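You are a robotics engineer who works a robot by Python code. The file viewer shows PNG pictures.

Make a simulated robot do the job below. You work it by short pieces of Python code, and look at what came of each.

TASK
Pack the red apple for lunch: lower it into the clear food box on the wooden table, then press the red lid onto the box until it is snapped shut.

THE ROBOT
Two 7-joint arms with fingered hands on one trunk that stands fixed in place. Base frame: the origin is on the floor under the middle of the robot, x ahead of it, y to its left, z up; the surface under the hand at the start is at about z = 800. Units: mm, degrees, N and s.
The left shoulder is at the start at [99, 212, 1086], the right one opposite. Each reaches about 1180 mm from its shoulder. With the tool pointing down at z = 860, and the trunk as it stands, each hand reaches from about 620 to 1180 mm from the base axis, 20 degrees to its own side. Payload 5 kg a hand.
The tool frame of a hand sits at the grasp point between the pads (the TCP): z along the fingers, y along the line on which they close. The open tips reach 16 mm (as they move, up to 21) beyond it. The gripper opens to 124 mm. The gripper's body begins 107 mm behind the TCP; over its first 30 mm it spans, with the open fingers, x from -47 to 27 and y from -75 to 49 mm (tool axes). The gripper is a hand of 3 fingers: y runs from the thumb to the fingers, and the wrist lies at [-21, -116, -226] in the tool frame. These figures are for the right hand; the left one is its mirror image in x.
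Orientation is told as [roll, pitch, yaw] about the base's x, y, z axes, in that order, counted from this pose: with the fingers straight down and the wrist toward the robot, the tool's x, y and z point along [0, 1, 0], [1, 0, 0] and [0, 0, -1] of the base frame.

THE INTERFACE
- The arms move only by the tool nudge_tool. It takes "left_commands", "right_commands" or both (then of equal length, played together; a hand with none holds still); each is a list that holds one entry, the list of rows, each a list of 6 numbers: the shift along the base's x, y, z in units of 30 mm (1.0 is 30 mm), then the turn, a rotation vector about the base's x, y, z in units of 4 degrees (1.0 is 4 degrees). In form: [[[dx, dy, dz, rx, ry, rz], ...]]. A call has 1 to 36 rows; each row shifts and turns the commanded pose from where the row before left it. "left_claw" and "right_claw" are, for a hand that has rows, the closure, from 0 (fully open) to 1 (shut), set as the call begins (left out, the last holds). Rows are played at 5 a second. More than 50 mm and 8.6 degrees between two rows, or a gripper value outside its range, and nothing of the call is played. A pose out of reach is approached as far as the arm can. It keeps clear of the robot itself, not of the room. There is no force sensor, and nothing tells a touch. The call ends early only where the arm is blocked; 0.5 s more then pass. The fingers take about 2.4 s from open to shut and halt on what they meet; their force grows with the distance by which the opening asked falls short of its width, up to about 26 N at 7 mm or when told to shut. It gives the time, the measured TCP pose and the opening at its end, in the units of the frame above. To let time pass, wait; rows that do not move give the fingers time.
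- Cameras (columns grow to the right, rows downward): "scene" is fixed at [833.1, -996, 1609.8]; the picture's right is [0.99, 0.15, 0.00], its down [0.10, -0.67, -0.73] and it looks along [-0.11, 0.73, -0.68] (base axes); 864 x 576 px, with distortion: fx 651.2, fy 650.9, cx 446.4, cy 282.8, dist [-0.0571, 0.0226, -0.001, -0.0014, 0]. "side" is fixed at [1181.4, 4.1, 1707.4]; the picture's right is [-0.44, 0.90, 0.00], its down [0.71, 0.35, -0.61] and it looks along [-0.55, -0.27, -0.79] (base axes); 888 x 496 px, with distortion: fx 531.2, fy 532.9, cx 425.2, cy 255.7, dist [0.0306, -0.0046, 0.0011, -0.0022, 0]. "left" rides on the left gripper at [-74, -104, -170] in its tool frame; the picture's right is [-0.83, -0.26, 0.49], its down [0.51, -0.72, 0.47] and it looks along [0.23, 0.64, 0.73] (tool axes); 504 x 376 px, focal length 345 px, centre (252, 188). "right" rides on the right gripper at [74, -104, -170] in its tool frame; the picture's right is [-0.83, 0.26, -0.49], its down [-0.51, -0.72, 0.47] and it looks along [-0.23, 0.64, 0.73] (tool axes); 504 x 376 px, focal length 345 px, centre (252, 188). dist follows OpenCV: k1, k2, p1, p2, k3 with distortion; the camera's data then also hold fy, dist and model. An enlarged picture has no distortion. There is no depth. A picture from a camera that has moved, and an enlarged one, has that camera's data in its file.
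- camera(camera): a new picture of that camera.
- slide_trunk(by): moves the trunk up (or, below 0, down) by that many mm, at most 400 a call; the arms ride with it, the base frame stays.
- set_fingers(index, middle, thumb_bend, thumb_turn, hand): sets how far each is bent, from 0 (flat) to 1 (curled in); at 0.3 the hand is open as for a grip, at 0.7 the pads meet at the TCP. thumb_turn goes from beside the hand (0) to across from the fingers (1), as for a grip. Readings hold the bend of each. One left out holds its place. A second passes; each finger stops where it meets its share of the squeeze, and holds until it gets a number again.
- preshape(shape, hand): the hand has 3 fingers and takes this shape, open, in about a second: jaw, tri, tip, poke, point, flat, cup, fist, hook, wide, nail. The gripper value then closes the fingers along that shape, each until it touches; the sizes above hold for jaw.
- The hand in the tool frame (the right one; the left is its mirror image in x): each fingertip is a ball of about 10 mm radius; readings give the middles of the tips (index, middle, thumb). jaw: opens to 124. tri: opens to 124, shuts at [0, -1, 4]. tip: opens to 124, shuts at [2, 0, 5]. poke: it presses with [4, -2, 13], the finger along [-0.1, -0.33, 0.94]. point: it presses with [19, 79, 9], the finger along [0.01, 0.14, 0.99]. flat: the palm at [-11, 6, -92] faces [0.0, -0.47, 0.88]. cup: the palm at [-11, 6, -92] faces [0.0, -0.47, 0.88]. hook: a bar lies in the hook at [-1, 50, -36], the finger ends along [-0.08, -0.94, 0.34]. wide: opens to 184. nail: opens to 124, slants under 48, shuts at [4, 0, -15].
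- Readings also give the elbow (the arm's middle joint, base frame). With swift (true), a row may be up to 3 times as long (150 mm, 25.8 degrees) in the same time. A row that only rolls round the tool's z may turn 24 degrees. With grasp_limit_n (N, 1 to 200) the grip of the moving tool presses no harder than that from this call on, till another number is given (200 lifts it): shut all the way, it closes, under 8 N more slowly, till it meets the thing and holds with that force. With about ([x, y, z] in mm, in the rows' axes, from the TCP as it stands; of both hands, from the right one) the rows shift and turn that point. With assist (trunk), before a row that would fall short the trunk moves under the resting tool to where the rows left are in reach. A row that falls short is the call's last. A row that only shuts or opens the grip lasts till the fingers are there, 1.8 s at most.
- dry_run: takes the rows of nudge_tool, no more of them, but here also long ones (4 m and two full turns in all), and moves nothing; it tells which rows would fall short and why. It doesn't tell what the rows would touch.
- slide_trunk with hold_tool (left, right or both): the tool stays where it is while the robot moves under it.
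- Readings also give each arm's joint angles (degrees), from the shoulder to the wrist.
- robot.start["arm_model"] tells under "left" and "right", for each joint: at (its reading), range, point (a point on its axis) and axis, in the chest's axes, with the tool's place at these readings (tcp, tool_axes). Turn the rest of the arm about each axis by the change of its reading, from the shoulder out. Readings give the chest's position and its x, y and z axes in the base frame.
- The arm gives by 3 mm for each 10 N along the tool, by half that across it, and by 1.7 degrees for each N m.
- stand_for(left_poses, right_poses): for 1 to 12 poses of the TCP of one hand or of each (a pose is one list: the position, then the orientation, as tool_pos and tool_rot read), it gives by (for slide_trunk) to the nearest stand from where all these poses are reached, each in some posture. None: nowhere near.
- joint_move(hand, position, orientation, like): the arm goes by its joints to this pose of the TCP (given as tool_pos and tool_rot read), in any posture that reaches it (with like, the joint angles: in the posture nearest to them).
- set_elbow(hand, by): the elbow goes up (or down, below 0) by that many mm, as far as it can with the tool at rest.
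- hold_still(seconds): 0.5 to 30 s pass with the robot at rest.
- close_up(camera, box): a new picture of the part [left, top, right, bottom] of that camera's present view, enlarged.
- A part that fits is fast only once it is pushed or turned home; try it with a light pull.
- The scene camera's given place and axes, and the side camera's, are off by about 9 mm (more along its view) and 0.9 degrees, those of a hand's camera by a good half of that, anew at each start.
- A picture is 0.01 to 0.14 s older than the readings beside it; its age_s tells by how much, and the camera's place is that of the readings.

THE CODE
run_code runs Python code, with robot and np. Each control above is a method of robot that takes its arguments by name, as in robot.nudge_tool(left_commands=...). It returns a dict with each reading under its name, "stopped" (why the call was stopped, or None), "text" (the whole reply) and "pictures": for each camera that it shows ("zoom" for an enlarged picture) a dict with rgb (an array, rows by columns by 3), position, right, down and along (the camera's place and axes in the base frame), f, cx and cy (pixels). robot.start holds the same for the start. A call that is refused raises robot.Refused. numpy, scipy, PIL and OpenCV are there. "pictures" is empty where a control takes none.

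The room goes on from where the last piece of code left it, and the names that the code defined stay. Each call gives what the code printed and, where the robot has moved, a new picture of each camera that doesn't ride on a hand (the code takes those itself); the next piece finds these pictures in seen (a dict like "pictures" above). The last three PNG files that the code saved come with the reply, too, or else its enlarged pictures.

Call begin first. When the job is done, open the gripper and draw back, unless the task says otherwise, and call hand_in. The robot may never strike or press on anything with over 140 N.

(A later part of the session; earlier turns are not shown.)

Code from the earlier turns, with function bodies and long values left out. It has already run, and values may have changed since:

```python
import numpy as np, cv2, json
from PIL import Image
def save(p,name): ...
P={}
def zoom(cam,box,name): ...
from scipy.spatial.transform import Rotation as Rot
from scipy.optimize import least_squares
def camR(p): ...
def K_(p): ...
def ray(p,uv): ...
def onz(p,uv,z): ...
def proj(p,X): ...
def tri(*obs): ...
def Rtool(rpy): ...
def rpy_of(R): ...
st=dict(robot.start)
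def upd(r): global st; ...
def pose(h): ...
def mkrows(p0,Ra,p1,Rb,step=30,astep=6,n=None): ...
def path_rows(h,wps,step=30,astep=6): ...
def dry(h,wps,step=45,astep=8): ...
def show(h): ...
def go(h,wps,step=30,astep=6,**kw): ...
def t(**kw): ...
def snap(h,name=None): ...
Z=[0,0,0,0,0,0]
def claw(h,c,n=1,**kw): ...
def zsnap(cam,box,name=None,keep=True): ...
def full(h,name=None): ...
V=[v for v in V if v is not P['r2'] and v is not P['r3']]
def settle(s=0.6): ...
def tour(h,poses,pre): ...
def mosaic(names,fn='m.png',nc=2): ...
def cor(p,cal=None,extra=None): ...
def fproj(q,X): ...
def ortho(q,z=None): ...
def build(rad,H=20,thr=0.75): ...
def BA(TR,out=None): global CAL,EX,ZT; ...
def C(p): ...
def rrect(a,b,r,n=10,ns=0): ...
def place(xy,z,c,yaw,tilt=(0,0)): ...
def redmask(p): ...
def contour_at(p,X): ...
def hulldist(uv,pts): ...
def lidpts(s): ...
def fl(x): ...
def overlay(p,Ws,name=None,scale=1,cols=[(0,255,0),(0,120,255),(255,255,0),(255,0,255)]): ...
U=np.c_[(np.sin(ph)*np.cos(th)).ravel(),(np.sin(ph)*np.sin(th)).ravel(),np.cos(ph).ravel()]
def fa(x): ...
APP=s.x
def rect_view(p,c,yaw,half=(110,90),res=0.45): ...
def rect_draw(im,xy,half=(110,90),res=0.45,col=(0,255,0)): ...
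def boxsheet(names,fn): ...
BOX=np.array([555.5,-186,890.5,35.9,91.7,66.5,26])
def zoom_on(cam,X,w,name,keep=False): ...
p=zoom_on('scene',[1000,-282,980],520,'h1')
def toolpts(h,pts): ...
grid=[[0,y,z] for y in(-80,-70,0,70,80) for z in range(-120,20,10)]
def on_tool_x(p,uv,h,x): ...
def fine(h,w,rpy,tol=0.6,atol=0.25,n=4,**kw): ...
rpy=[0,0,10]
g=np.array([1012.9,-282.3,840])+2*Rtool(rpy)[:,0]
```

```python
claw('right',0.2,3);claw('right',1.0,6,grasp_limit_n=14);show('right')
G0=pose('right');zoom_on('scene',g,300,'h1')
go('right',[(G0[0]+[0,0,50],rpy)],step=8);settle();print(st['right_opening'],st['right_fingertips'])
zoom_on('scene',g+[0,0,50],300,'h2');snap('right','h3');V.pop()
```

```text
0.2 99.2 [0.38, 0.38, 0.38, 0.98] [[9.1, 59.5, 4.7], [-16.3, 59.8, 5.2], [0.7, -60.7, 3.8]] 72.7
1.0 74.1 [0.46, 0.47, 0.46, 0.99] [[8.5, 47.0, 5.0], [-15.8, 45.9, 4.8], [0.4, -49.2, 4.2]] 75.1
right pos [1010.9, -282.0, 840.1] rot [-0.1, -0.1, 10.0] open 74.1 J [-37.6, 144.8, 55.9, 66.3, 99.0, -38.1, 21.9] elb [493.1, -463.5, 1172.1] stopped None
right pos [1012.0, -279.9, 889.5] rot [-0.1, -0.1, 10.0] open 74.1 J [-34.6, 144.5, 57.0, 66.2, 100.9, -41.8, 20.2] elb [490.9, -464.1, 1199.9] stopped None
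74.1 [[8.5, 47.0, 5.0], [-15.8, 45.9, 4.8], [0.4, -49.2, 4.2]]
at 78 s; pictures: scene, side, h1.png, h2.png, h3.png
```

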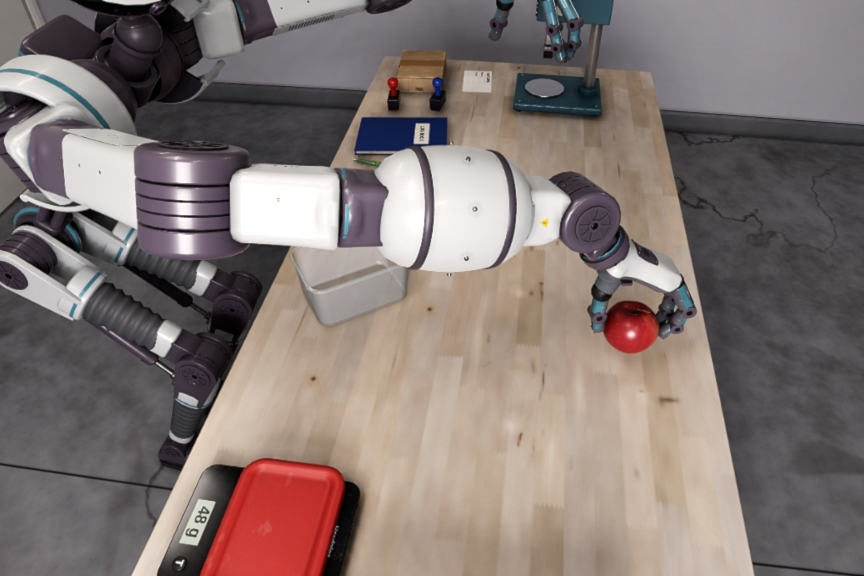

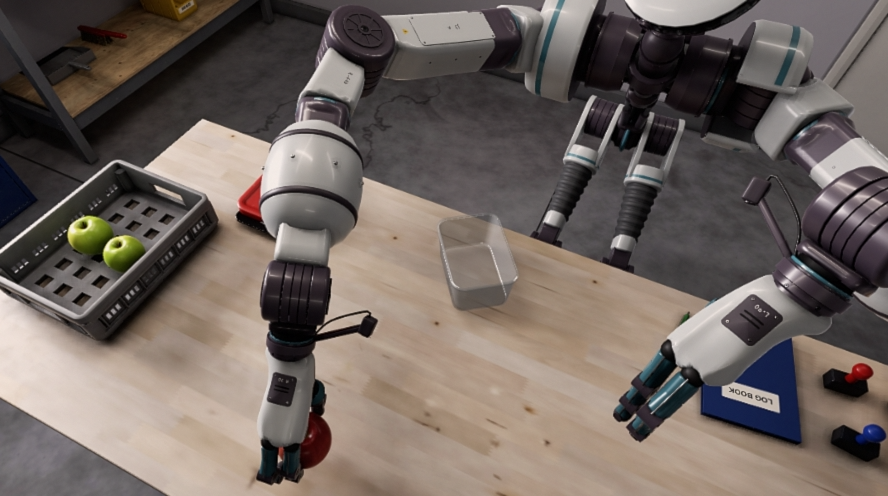

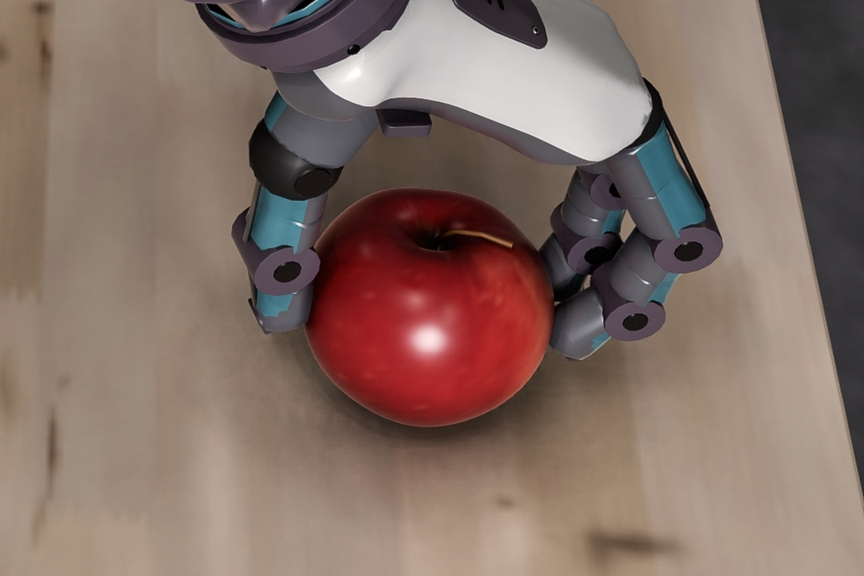

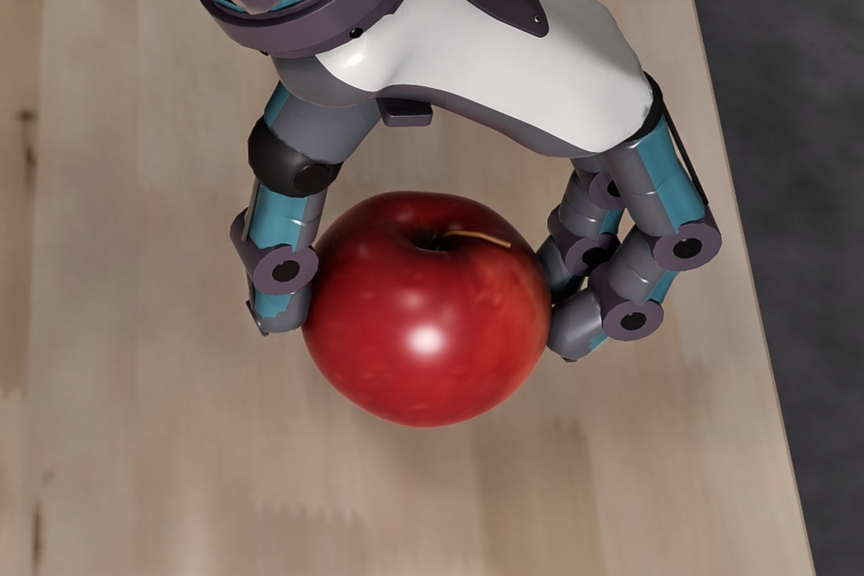

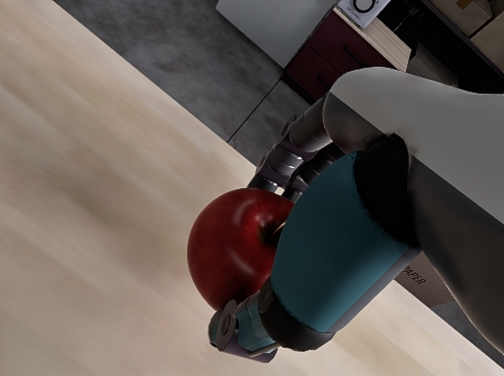

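```python
rpyB=[0,0,35.9];RB=Rtool(rpyB)
b=np.array([BOX[0],BOX[1],0])-5*RB[:,1]+3*RB[:,0];print(b)
wps=[([990,-280,990],rpy),(b+[0,0,990],rpyB),(b+[0,0,945],rpyB)]
r=dry('right',wps+[(b+[0,0,842],rpyB)])
if 'every row' in r['text']:
    go('right',wps[:2],step=22,astep=4);go('right',wps[2:],step=10);settle();fine('right',b+[0,0,945],rpyB,tol=1.0)
    print(st['right_opening'])
    zoom_on('scene',b+[0,0,900],380,'h1');zoom_on('side',b+[0,0,900],450,'h2');snap('right','h3');V.pop()
```

```text
[ 549.69 -186.5     0.  ]
18 every row is in reach
right fingertips at the last pose, as now bent (base frame): [[584.0, -152.0, 837.0], [597.0, -172.0, 837.0], [511.0, -215.0, 838.0]]
right pos [550.2, -187.6, 989.7] rot [-0.1, 0.1, 35.8] open 0.0 J [-3.2, 110.6, 55.5, 138.1, 91.3, -55.4, 33.8] elb [237.7, -649.4, 1224.2] stopped None
right pos [548.1, -184.9, 945.8] rot [0.0, 0.3, 35.8] open 0.0 J [-7.2, 110.1, 53.4, 140.1, 84.4, -52.8, 36.8] elb [249.0, -650.0, 1204.0] stopped None
right pos [548.1, -184.8, 946.7] rot [-0.2, -0.1, 35.8] open 0.0 J [-6.8, 109.6, 53.3, 140.3, 84.1, -52.8, 36.6] elb [241.7, -654.1, 1205.4] stopped None
0.0
at 88 s; pictures: scene, side, h1.png, h2.png, h3.png
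```

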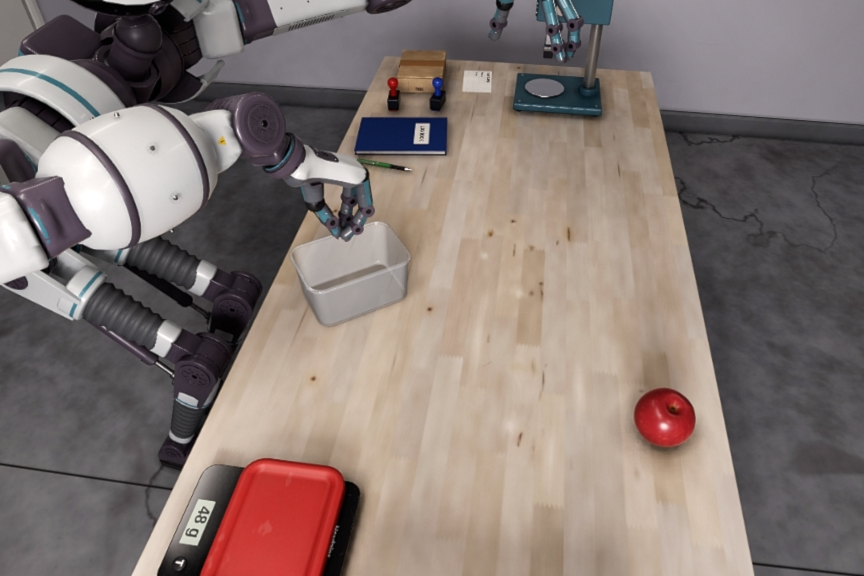

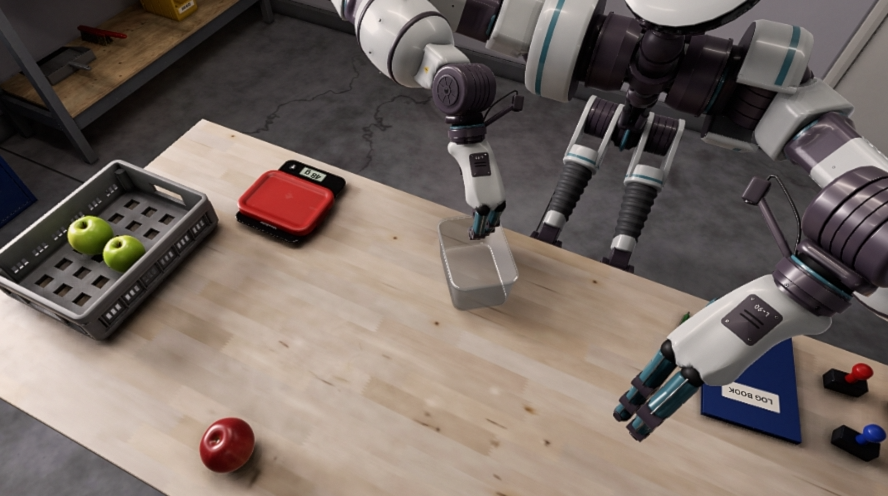

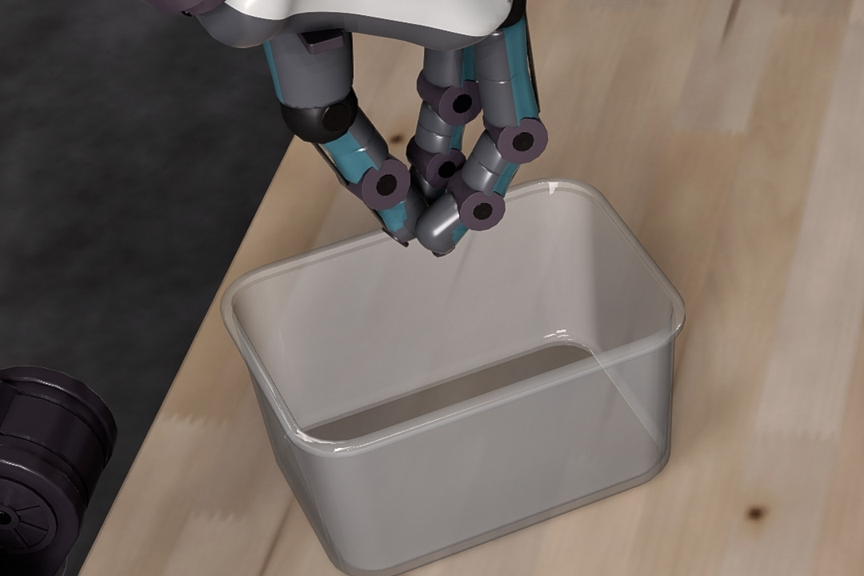

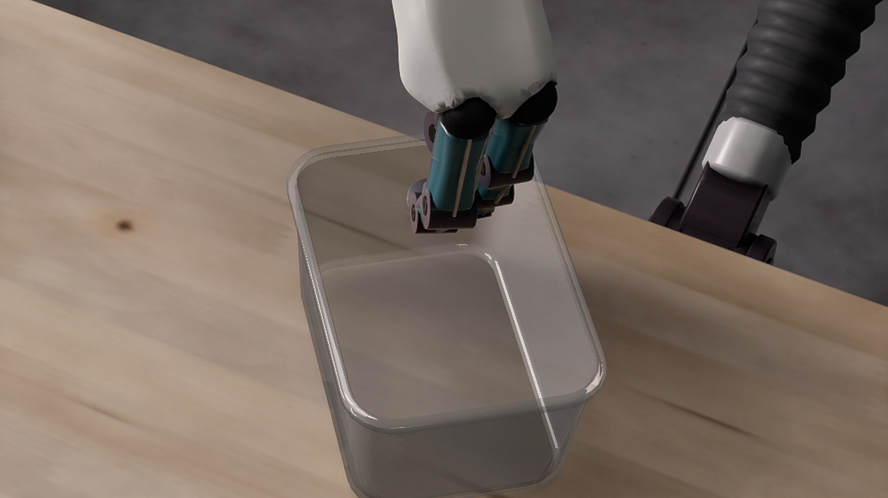

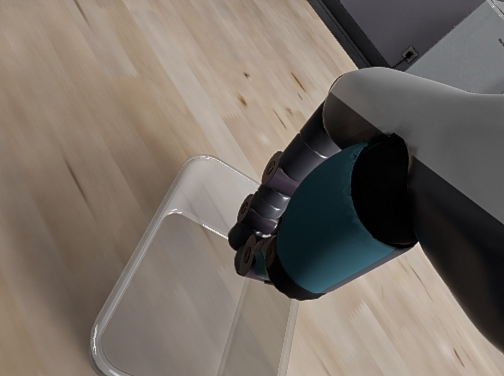

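```python
for k in('scene','side'): seen[k]['cam']=k
X,e=tri((cor(dict(seen['scene'])),(664.5,417.5)),(cor(dict(seen['side'])),(227.5,445)));print(X,e)
go('right',[(b+[0,0,1020],rpyB)],step=15)
claw('right',0.0,3,grasp_limit_n=200)
zoom_on('scene',X,220,'a1');zoom_on('side',X,260,'a2')
rpy=[0,0,0]
wps=[([X[0]-70,X[1]-60,1000],rpy)]
r=dry('right',wps+[([X[0],X[1],940],rpy),([X[0],X[1],822],rpy)])
if 'every row' in r['text']:
    go('right',wps,step=30);settle();zoom_on('right',X,200,'a3')
```

```text
[1061.5  -406.58  832.38] [0.2, 0.2]
right pos [550.1, -187.7, 1022.2] rot [0.4, -0.1, 35.9] open 0.0 J [-2.5, 110.3, 58.7, 136.5, 95.9, -57.8, 31.6] elb [235.5, -650.5, 1230.1] stopped None
0.0 118.2 [0.3, 0.3, 0.33, 0.97] [[9.5, 71.2, 4.2], [-16.0, 71.7, 5.6], [0.3, -72.9, 1.5]] 97.5
18 every row is in reach
right fingertips at the last pose, as now bent (base frame): [[1132.0, -397.0, 817.0], [1132.0, -422.0, 816.0], [989.0, -406.0, 819.0]]
right pos [989.1, -469.2, 999.2] rot [-0.1, 0.2, 0.2] open 118.2 J [-27.7, 135.5, 57.0, 59.2, 106.1, -51.6, 11.1] elb [434.1, -524.6, 1229.7] stopped None
at 102 s; pictures: scene, side, a1.png, a2.png, a3.png
```

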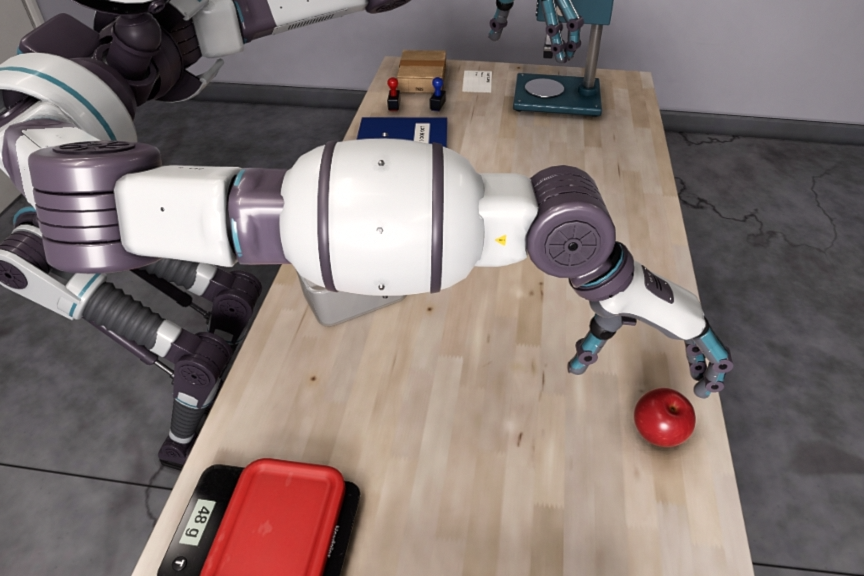

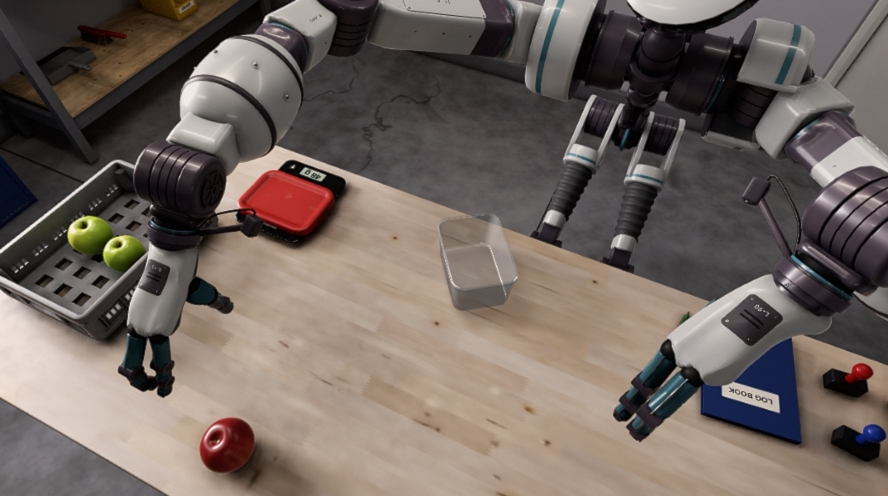

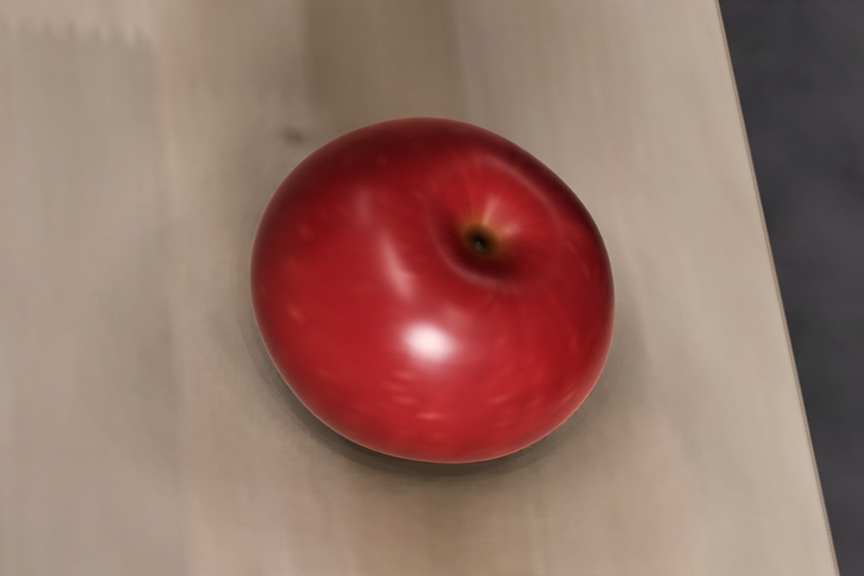

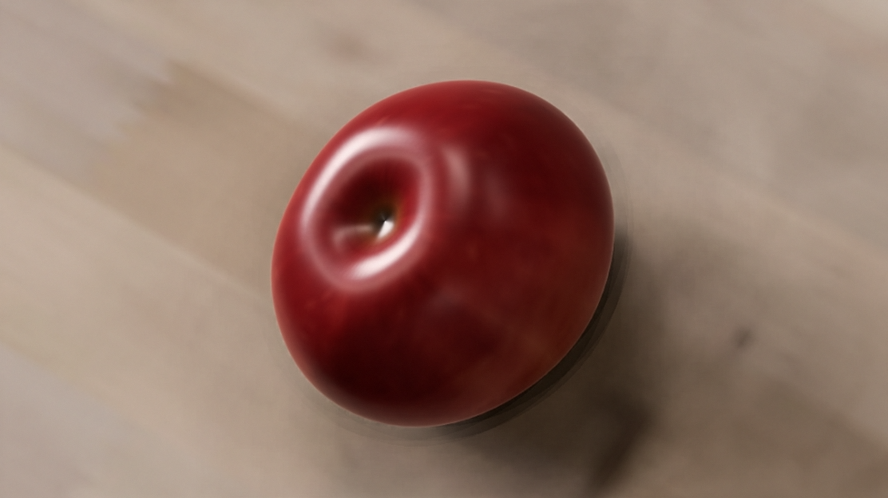

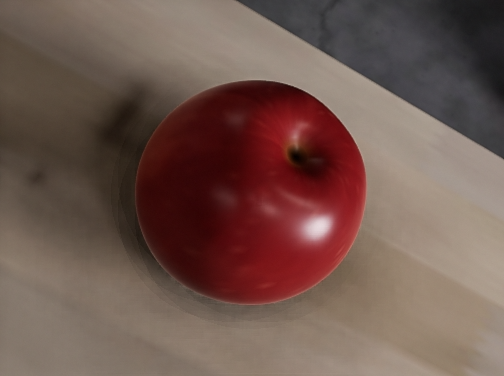

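```python
def apple_support(names,X):
    N=[];Dd=[]
    for n in names:
        p=P[n];a=np.asarray(p['rgb']).astype(np.float32);a=cv2.GaussianBlur(a,(0,0),0.8)
        m=(a[...,0]>1.6*a[...,1]+3).astype(np.uint8);q=C(p);uv=fproj(q,[X])[0]
        cs,_=cv2.findContours(m,cv2.RETR_EXTERNAL,cv2.CHAIN_APPROX_NONE)
        c=max(cs,key=lambda c:cv2.pointPolygonTest(c,(float(uv[0]),float(uv[1])),True))[:,0].astype(float)
        for th in np.linspace(0,2*np.pi,48,endpoint=False):
            d=np.array([np.cos(th),np.sin(th)]);k=(c@d).argmax();u=c[k]+.5*d;tt=np.array([-d[1],d[0]])
            o,v1=ray(q,u-20*tt);_,v2=ray(q,u+20*tt);nn=np.cross(v1,v2);nn/=np.linalg.norm(nn)
            if nn@(o-X)<0: nn=-nn
            N.append(nn);Dd.append(nn@o)
    return np.array(N),np.array(Dd)
X=np.array([1061.5,-406.6,832.4])
N,Dd=apple_support(['a1','a2','a3'],X)
N0,D0=apple_support(['t0','t4','t5','u0','scene0','side0'],APP[:3])
def sup(N,ax,c):
    th=np.arccos(np.clip(N@ax,-1,1));return c[0]+c[1]*np.cos(2*th)+c[2]*np.cos(3*th)+c[3]*np.cos(4*th)
def axv(a,b,s=1): v=s*np.array([a,b,1.]);return v/np.linalg.norm(v)
def ff(x):
    return np.r_[N@x[:3]+sup(N,axv(x[3],x[4],-1),x[5:9])-Dd,0.4*(N0@x[9:12]+sup(N0,axv(x[12],x[13]),x[5:9])-D0)]
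s=least_squares(ff,np.r_[X,.3,-.3,38,0,0,0,APP[:3],0,0],loss='soft_l1',f_scale=.4);x=s.x;print(x,np.abs(s.fun[:144]).mean())
ax=axv(x[3],x[4],-1);print('axis to stem',ax,'bottom z',x[2]-sup(np.array([[0,0,-1.]]),ax,x[5:9]),'top',x[2]+sup(np.array([[0,0,1.]]),ax,x[5:9]),'upright bottom',x[11]-sup(np.array([[0,0,-1.]]),axv(x[12],x[13]),x[5:9]))
print('calyx',tri((C('a1'),(479,241)),(C('a2'),(383,221)),(C('a3'),(296,155))))
def contact(n,x=x,ax=ax):
    n=n/np.linalg.norm(n);h=lambda v:np.linalg.norm(v)*sup((v/np.linalg.norm(v))[None],ax,x[5:9])[0]
    return x[:3]+np.array([(h(n+1e-4*e)-h(n-1e-4*e))/2e-4 for e in np.eye(3)])
for yaw in(-20,0,20,30,40,50,60):
    d=np.array([np.cos(np.radians(yaw)),np.sin(np.radians(yaw)),0]);print(yaw,contact(d),contact(-d))
for th in range(0,181,15): print(th,sup(np.array([[np.sin(np.radians(th)),0,np.cos(np.radians(th))]]),np.array([0,0,1.]),x[5:9]),end=';')
AP2=x.copy()
```

```text
[1061.03 -406.97  833.44    0.12   -0.11   40.9    -1.2     0.03   -0.06
 1013.02 -282.31  833.32    0.51    0.14] 0.2924099135768481
axis to stem [-0.12  0.11 -0.99] bottom z [793.71] top [873.13] upright bottom [793.07]
calyx (array([1065.93, -412.44,  861.51]), [0.2, 0.4, 0.5])
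-20 [1100.51 -421.31  832.96] [1021.56 -392.65  834.08]
0 [1103.05 -406.93  833.07] [1019.02 -407.03  833.97]
20 [1100.52 -392.57  833.25] [1021.55 -421.4   833.8 ]
30 [1097.43 -385.94  833.35] [1024.64 -428.03  833.7 ]
40 [1093.23 -379.95  833.45] [1028.84 -434.02  833.6 ]
50 [1088.06 -374.78  833.55] [1034.01 -439.19  833.5 ]
60 [1082.07 -370.59  833.66] [1040.   -443.38  833.39]
0 [39.66];15 [39.85];30 [40.33];45 [40.95];60 [41.51];75 [41.89];90 [42.04];105 [41.93];120 [41.56];135 [40.99];150 [40.33];165 [39.81];180 [39.61];
at 102 s; pictures: none, as the robot has not moved
```

```python
ims=[]
for n in['a1','a2','a3']:
    p=P[n];a=cv2.GaussianBlur(np.asarray(p['rgb']).astype(np.float32),(0,0),0.8);m=(a[...,0]>1.6*a[...,1]+3).astype(np.uint8)
    im=overlay(n,[np.array([contact(u) for u in U[::7]]),[AP2[:3]]]);cs,_=cv2.findContours(m,cv2.RETR_EXTERNAL,cv2.CHAIN_APPROX_NONE);cv2.drawContours(im,cs,-1,(255,255,0),1)
    ims.append(cv2.resize(im,None,fx=500/im.shape[0],fy=500/im.shape[0]))
Image.fromarray(np.hstack(ims)).save('o1.png')
wps=[([900,-440,900],[0,-20,0])]
r=dry('right',wps)
if 'every row' in r['text']:
    go('right',wps,step=20,astep=4);settle();zoom_on('right',X,200,'a4')
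```

```text
4 every row is in reach
right fingertips at the last pose, as now bent (base frame): [[971.0, -428.0, 919.0], [971.0, -453.0, 918.0], [836.0, -437.0, 872.0]]
right pos [900.7, -438.1, 899.5] rot [0.0, -19.9, 0.0] open 118.2 J [-24.8, 116.8, 49.5, 96.8, 51.8, -30.6, 61.1] elb [323.7, -627.8, 1184.0] stopped None
at 104 s; pictures: scene, side, a4.png
```

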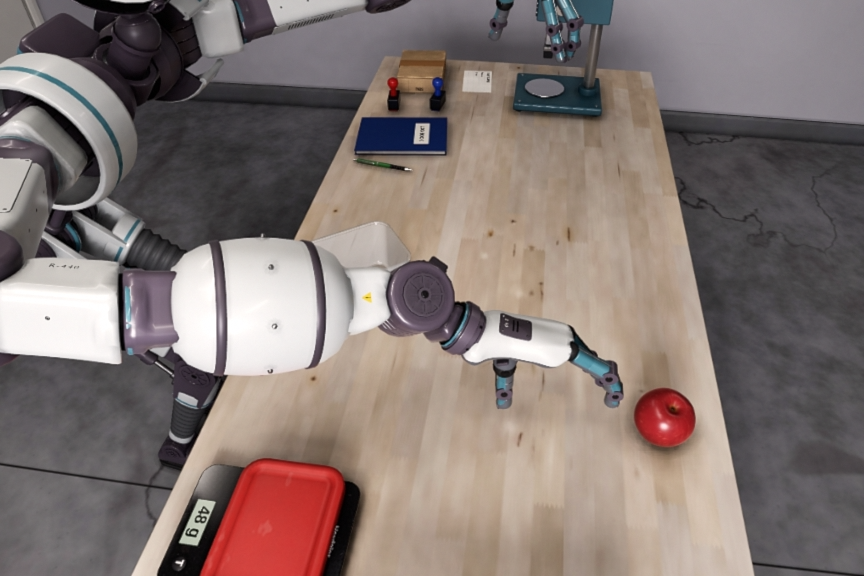

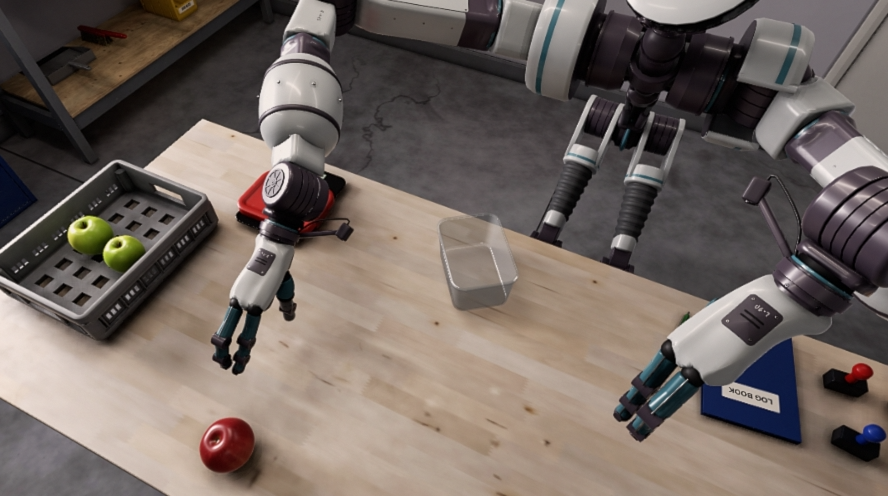

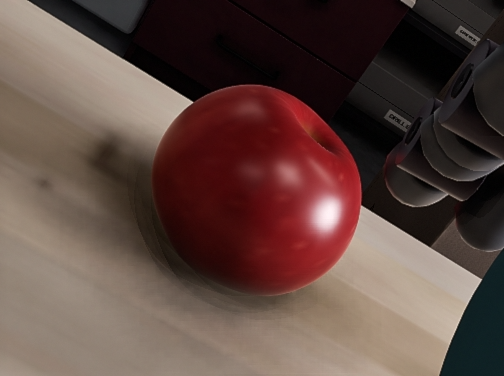

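View /workdir/runs/start0/o1.png

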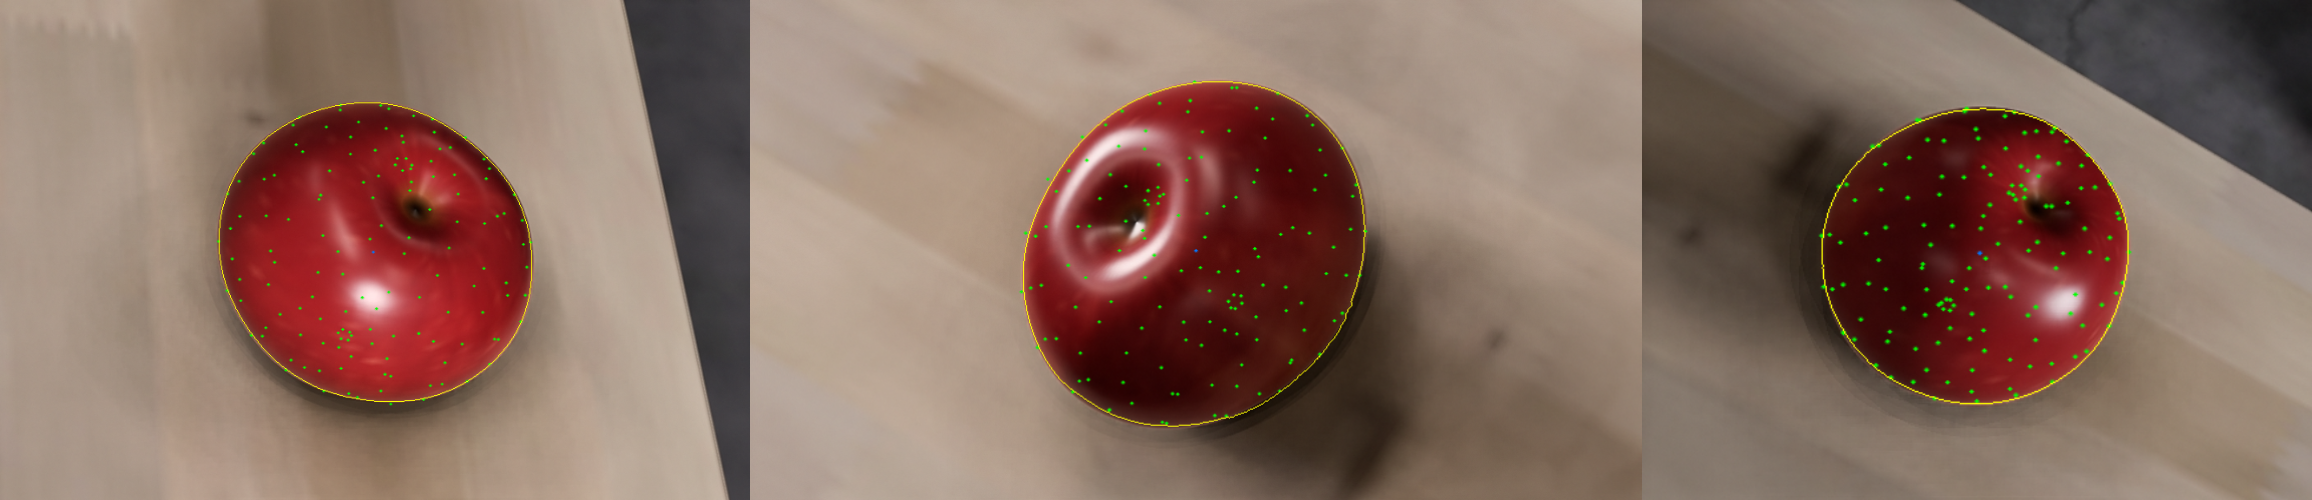

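```python
def smooth_rows(p0,Ra,p1,Rb,n):
    d=np.array(p1,float)-p0; rv=Rot.from_matrix(Rb@Ra.T).as_rotvec(degrees=True)
    tt=np.linspace(0,1,n+1);s=np.diff(0.5-0.5*np.cos(np.pi*tt))
    return [list(map(float,np.r_[d*k/30,rv*k/4])) for k in s]
def sgo(h,w,rpy,step=15,astep=3,nmin=3,**kw):
    p,R=pose(h);Rb=Rtool(rpy)
    n=int(min(35,max(nmin,np.ceil(np.linalg.norm(np.array(w)-p)/step),np.ceil(np.degrees(Rot.from_matrix(Rb@R.T).magnitude())/astep))))
    r=upd(robot.nudge_tool(**{h+'_commands':[smooth_rows(p,R,w,Rb,n)+[Z]]},**kw));show(h);return r
rpy=[0,0,10];g=np.array([1061.0,-407.0,825])+3*Rtool(rpy)[:,0]
wps=[([930,-430,970],[0,0,0]),(g+[0,0,130],rpy),(g,rpy)]
r=dry('right',wps)
if 'every row' in r['text']:
    go('right',wps[:2],step=20,astep=4);settle();sgo('right',g+[0,0,70],rpy);fine('right',g+[0,0,70],rpy,tol=1)
    sgo('right',g+[0,0,5],rpy,step=8);fine('right',g,rpy,tol=1)
    zoom_on('scene',g,300,'h1');snap('right','h3');V.pop()
```

```text
9 every row is in reach
right fingertips at the last pose, as now bent (base frame): [[1130.0, -383.0, 821.0], [1135.0, -407.0, 820.0], [991.0, -416.0, 823.0]]
right pos [1060.2, -407.5, 957.9] rot [0.1, 0.0, 10.1] open 118.2 J [-40.4, 146.6, 67.2, 40.0, 113.3, -52.5, -7.3] elb [511.0, -447.1, 1174.5] stopped None
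right pos [1060.2, -403.0, 891.3] rot [0.1, -0.1, 10.1] open 118.2 J [-44.1, 145.8, 66.5, 42.4, 112.6, -47.5, -6.1] elb [510.3, -451.0, 1149.3] stopped None
right pos [1059.3, -402.5, 896.5] rot [0.1, -0.1, 10.2] open 118.2 J [-43.8, 145.6, 66.5, 42.6, 112.5, -47.7, -6.1] elb [506.0, -454.6, 1151.2] stopped None
right pos [1061.7, -405.1, 827.2] rot [0.1, -0.1, 10.2] open 118.2 J [-48.5, 146.0, 66.6, 41.8, 112.8, -43.4, -7.0] elb [511.9, -451.6, 1117.5] stopped None
right pos [1061.8, -406.3, 824.4] rot [0.0, -0.1, 10.0] open 118.2 J [-48.9, 146.1, 66.7, 41.4, 112.9, -43.2, -7.3] elb [512.6, -452.7, 1115.4] stopped None
at 118 s; pictures: scene, side, h1.png, h3.png
```

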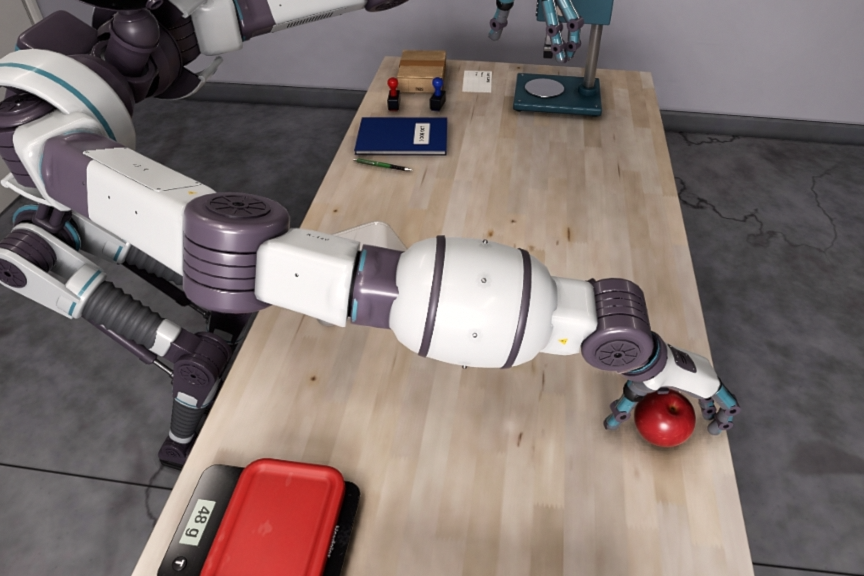

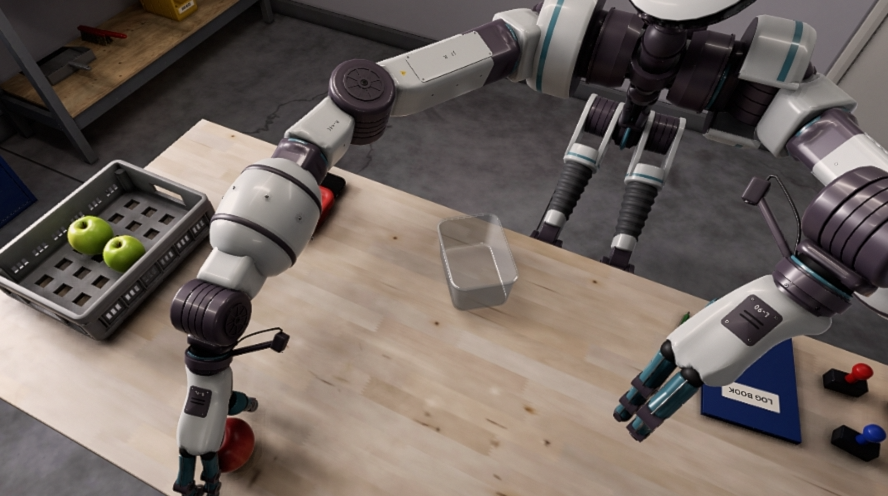

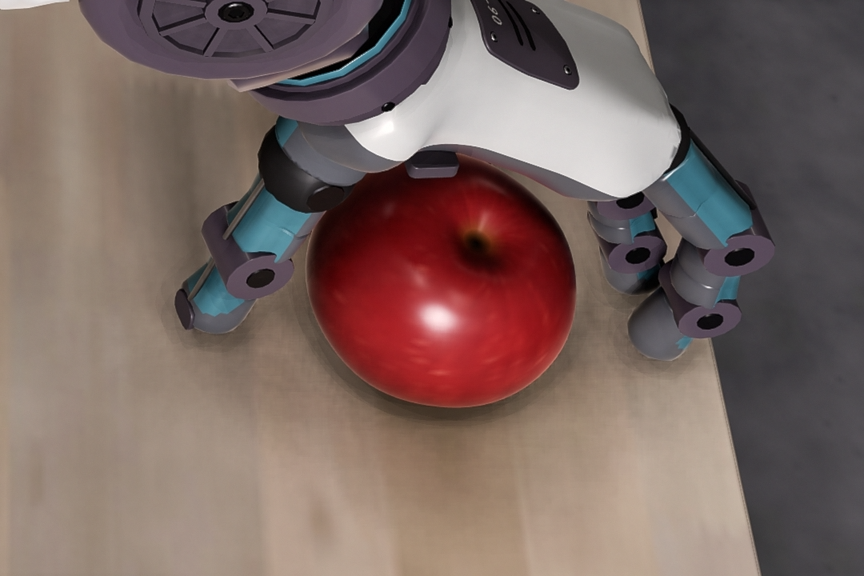

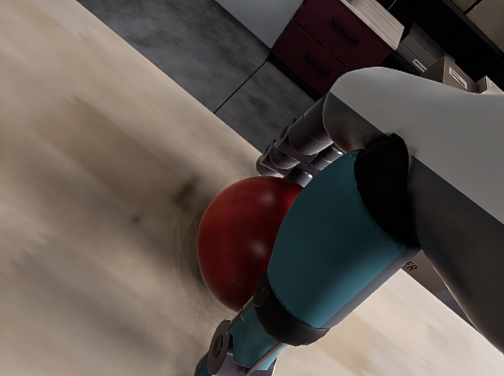

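```python
def rel(h,d=(0,0,0),rv=(0,0,0),n=1,z=1,**kw):
    row=list(map(float,np.r_[np.array(d)/n/30,np.array(rv)/n/4]))
    r=upd(robot.nudge_tool(**{h+'_commands':[[row]*n+[Z]*z]},**kw));show(h);return r
rel('right',(-0.5,2,0))
claw('right',0.18,3);claw('right',1.0,6,grasp_limit_n=22);show('right')
G0=pose('right');zoom_on('scene',g,300,'h1');snap('right','k0');V.pop()
rel('right',(0,0,15),n=4);print(st['right_opening'],st['right_fingertips'])
snap('right','k1');V.pop();settle(4);print(st['right_opening'],st['right_fingertips']);snap('right','k2');V.pop()
zoom_on('scene',g+[0,0,15],300,'h2')
def redstat(p):
    m=redmask(p);m[:,300:]=0;m[:120]=0;ys,xs=np.nonzero(m);return m.sum(),xs.min(),xs.mean().round(1),ys.mean().round(1)
for k in('k0','k1','k2'):print(redstat(P[k]))
mosaic(['k0','k2'])
```

```text
right pos [1061.0, -402.8, 824.9] rot [0.0, -0.1, 10.0] open 118.2 J [-48.7, 146.1, 66.6, 41.8, 112.7, -43.0, -6.8] elb [511.9, -452.0, 1115.2] stopped None
0.18 103.4 [0.37, 0.37, 0.36, 0.98] [[8.1, 59.4, 4.9], [-16.3, 60.0, 4.8], [-0.5, -61.5, 3.9]] 119.7
1.0 70.5 [0.49, 0.49, 0.46, 0.99] [[7.7, 41.5, 5.6], [-16.6, 43.4, 5.6], [0.0, -48.3, 3.9]] 122.1
right pos [1061.5, -403.1, 824.9] rot [0.0, -0.1, 10.0] open 70.5 J [-48.7, 146.1, 66.6, 41.8, 112.7, -43.0, -6.9] elb [511.9, -452.0, 1115.2] stopped None
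right pos [1059.1, -400.8, 839.9] rot [0.0, -0.1, 10.0] open 70.5 J [-47.5, 145.8, 66.3, 42.7, 112.4, -43.8, -6.1] elb [509.2, -453.9, 1125.4] stopped None
70.5 [[7.7, 41.5, 5.6], [-16.6, 43.4, 5.6], [0.0, -48.3, 3.9]]
70.5 [[7.7, 41.5, 5.6], [-16.6, 43.4, 5.6], [0.0, -48.3, 3.9]]
(np.uint64(7311), np.int64(200), np.float64(243.7), np.float64(233.2))
(np.uint64(7198), np.int64(201), np.float64(243.7), np.float64(233.0))
(np.uint64(7238), np.int64(201), np.float64(244.0), np.float64(233.6))
at 128 s; pictures: scene, side, k2.png, h2.png, m.png
```

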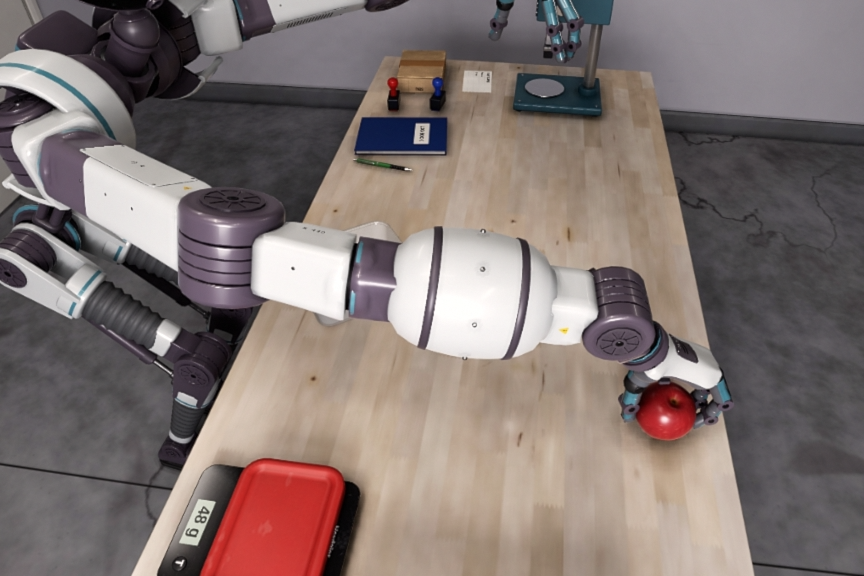

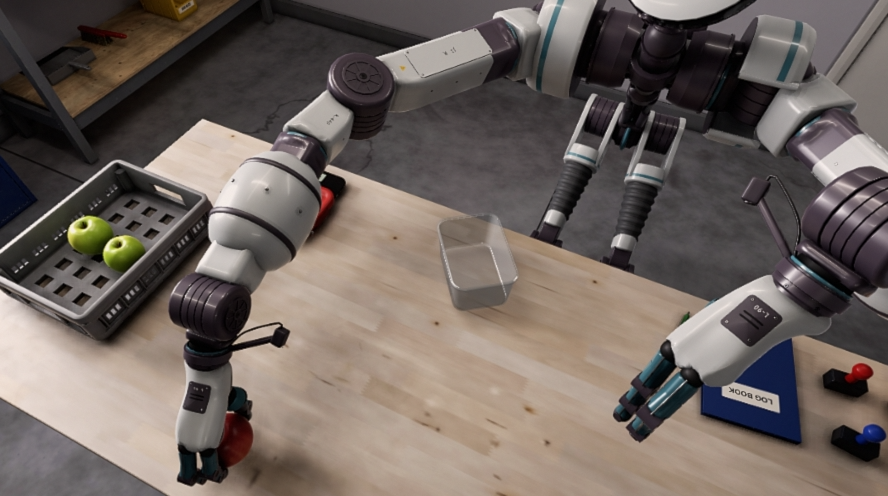

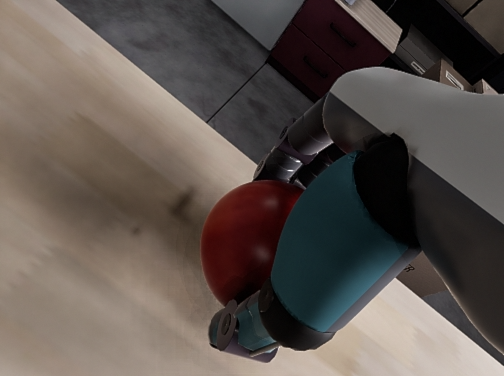

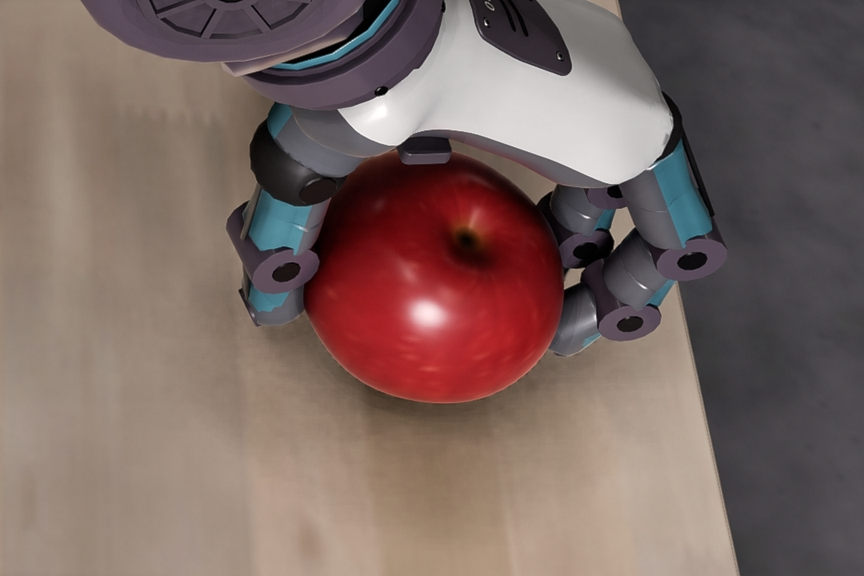

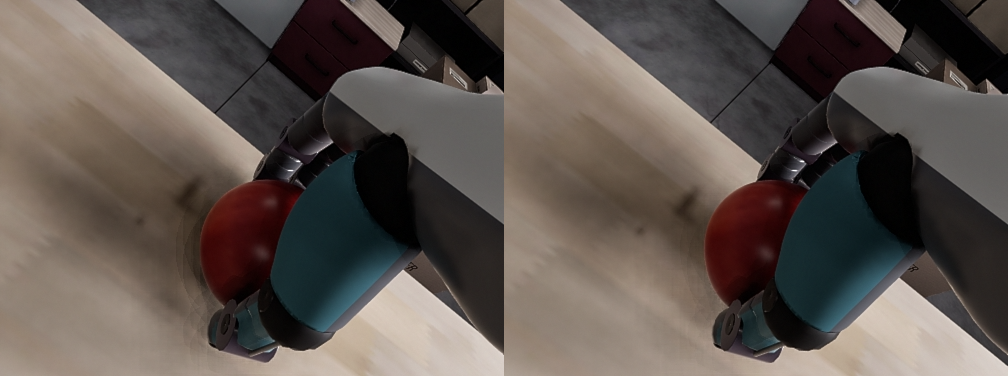

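```python
def held(tag=''):
    p=snap('right');V.pop();P['last']=p
    try: s=redstat(p)
    except Exception: s=None
    print(tag,'open',st['right_opening'],st['right_fingertips'],s);return st['right_opening']>65
for w,ry in [([990,-380,848],[0,0,10]),([880,-330,850],[0,0,20]),([770,-280,850],[0,0,30])]:
    sgo('right',w,ry,step=8,astep=1.5)
    if not held(): break
save(P['last'],'h3.png')
```

```text
right pos [991.4, -381.2, 847.7] rot [0.0, -0.1, 10.0] open 70.5 J [-38.9, 136.7, 58.3, 66.0, 102.5, -39.1, 11.0] elb [459.2, -516.6, 1168.4] stopped None
 open 70.5 [[7.7, 41.5, 5.6], [-15.0, 43.5, 5.1], [0.0, -48.3, 3.9]] (np.uint64(7136), np.int64(201), np.float64(243.7), np.float64(233.1))
right pos [880.6, -331.1, 850.2] rot [0.1, 0.3, 20.1] open 70.3 J [-31.0, 127.4, 53.9, 89.4, 94.6, -37.3, 16.2] elb [394.7, -572.7, 1193.3] stopped None
 open 70.3 [[8.2, 40.9, 5.1], [-15.0, 41.9, 4.7], [0.0, -48.3, 3.9]] (np.uint64(7377), np.int64(201), np.float64(244.5), np.float64(235.2))
right pos [769.7, -278.3, 851.0] rot [0.0, 0.1, 29.8] open 70.4 J [-26.0, 119.8, 52.1, 108.1, 87.4, -37.9, 19.1] elb [336.7, -612.3, 1197.4] stopped None
 open 70.4 [[8.7, 41.3, 5.2], [-15.0, 41.9, 4.7], [0.0, -48.3, 3.9]] (np.uint64(7459), np.int64(201), np.float64(244.3), np.float64(235.3))
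at 137 s; pictures: scene, side, h3.png
```

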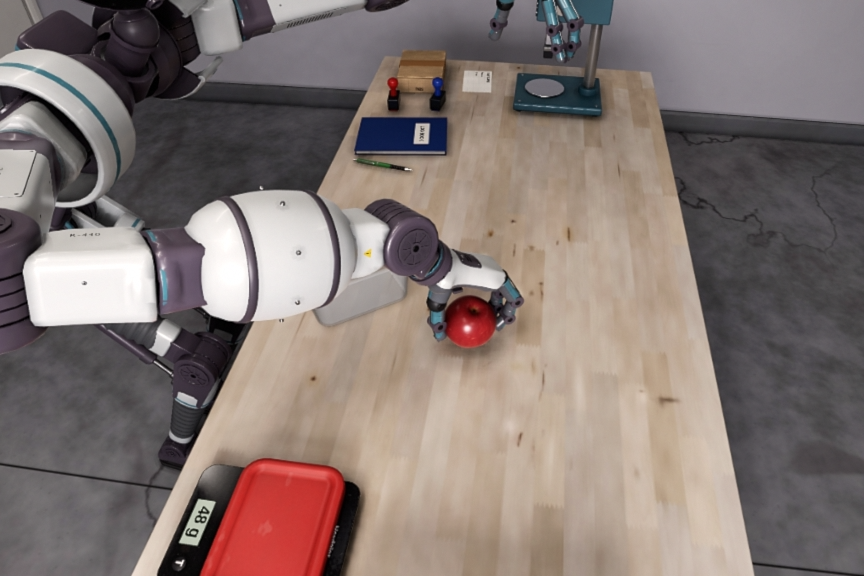

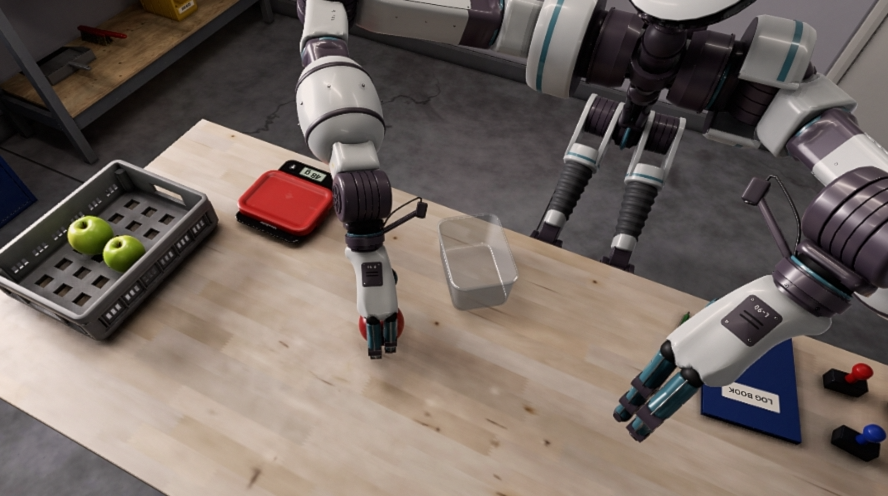

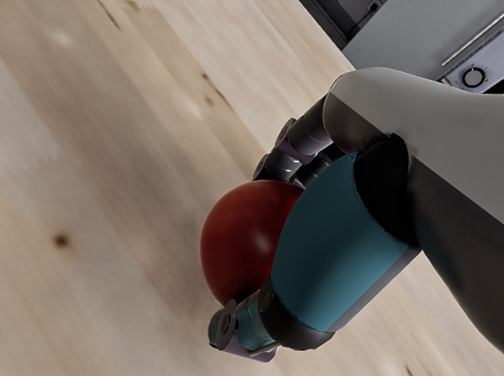

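```python
b=np.array([BOX[0],BOX[1],0])-4*RB[:,1]+3*RB[:,0]
r=dry('right',[([750,-270,945],rpyB),(b+[0,0,945],rpyB),(b+[0,0,826],rpyB)])
if 'every row' in r['text']:
    sgo('right',[750,-270,945],rpyB,step=8,astep=1.5)
    if held():
        sgo('right',b+[0,0,945],rpyB,step=8,astep=1.5);held()
        fine('right',b+[0,0,940],rpyB,tol=1.2,n=2)
        zoom_on('scene',b+[0,0,900],380,'h1');zoom_on('side',b+[0,0,900],450,'h2');snap('right','h3');V.pop()
```

```text
11 every row is in reach
right fingertips at the last pose, as now bent (base frame): [[578.0, -155.0, 820.0], [593.0, -173.0, 820.0], [511.0, -215.0, 821.0]]
right pos [750.5, -270.1, 944.5] rot [-0.1, -0.4, 36.3] open 70.4 J [-20.2, 117.8, 56.8, 109.0, 98.9, -45.7, 7.4] elb [316.6, -622.7, 1214.6] stopped None
 open 70.4 [[8.7, 41.3, 5.2], [-15.0, 41.9, 4.7], [2.6, -49.6, 3.9]] (np.uint64(7175), np.int64(201), np.float64(244.0), np.float64(233.8))
right pos [550.4, -185.6, 943.8] rot [0.1, 0.0, 35.7] open 70.2 J [-12.1, 109.2, 56.1, 140.0, 81.9, -53.0, 37.2] elb [248.8, -653.2, 1205.6] stopped None
 open 70.2 [[8.7, 41.3, 5.2], [-15.0, 41.9, 4.7], [1.3, -48.7, 3.0]] (np.uint64(7072), np.int64(201), np.float64(244.3), np.float64(233.4))
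right pos [550.9, -186.2, 938.8] rot [-0.3, 0.2, 35.7] open 70.2 J [-12.4, 109.5, 55.6, 140.2, 80.8, -52.9, 37.7] elb [249.4, -655.3, 1206.2] stopped None
at 147 s; pictures: scene, side, h1.png, h2.png, h3.png
```

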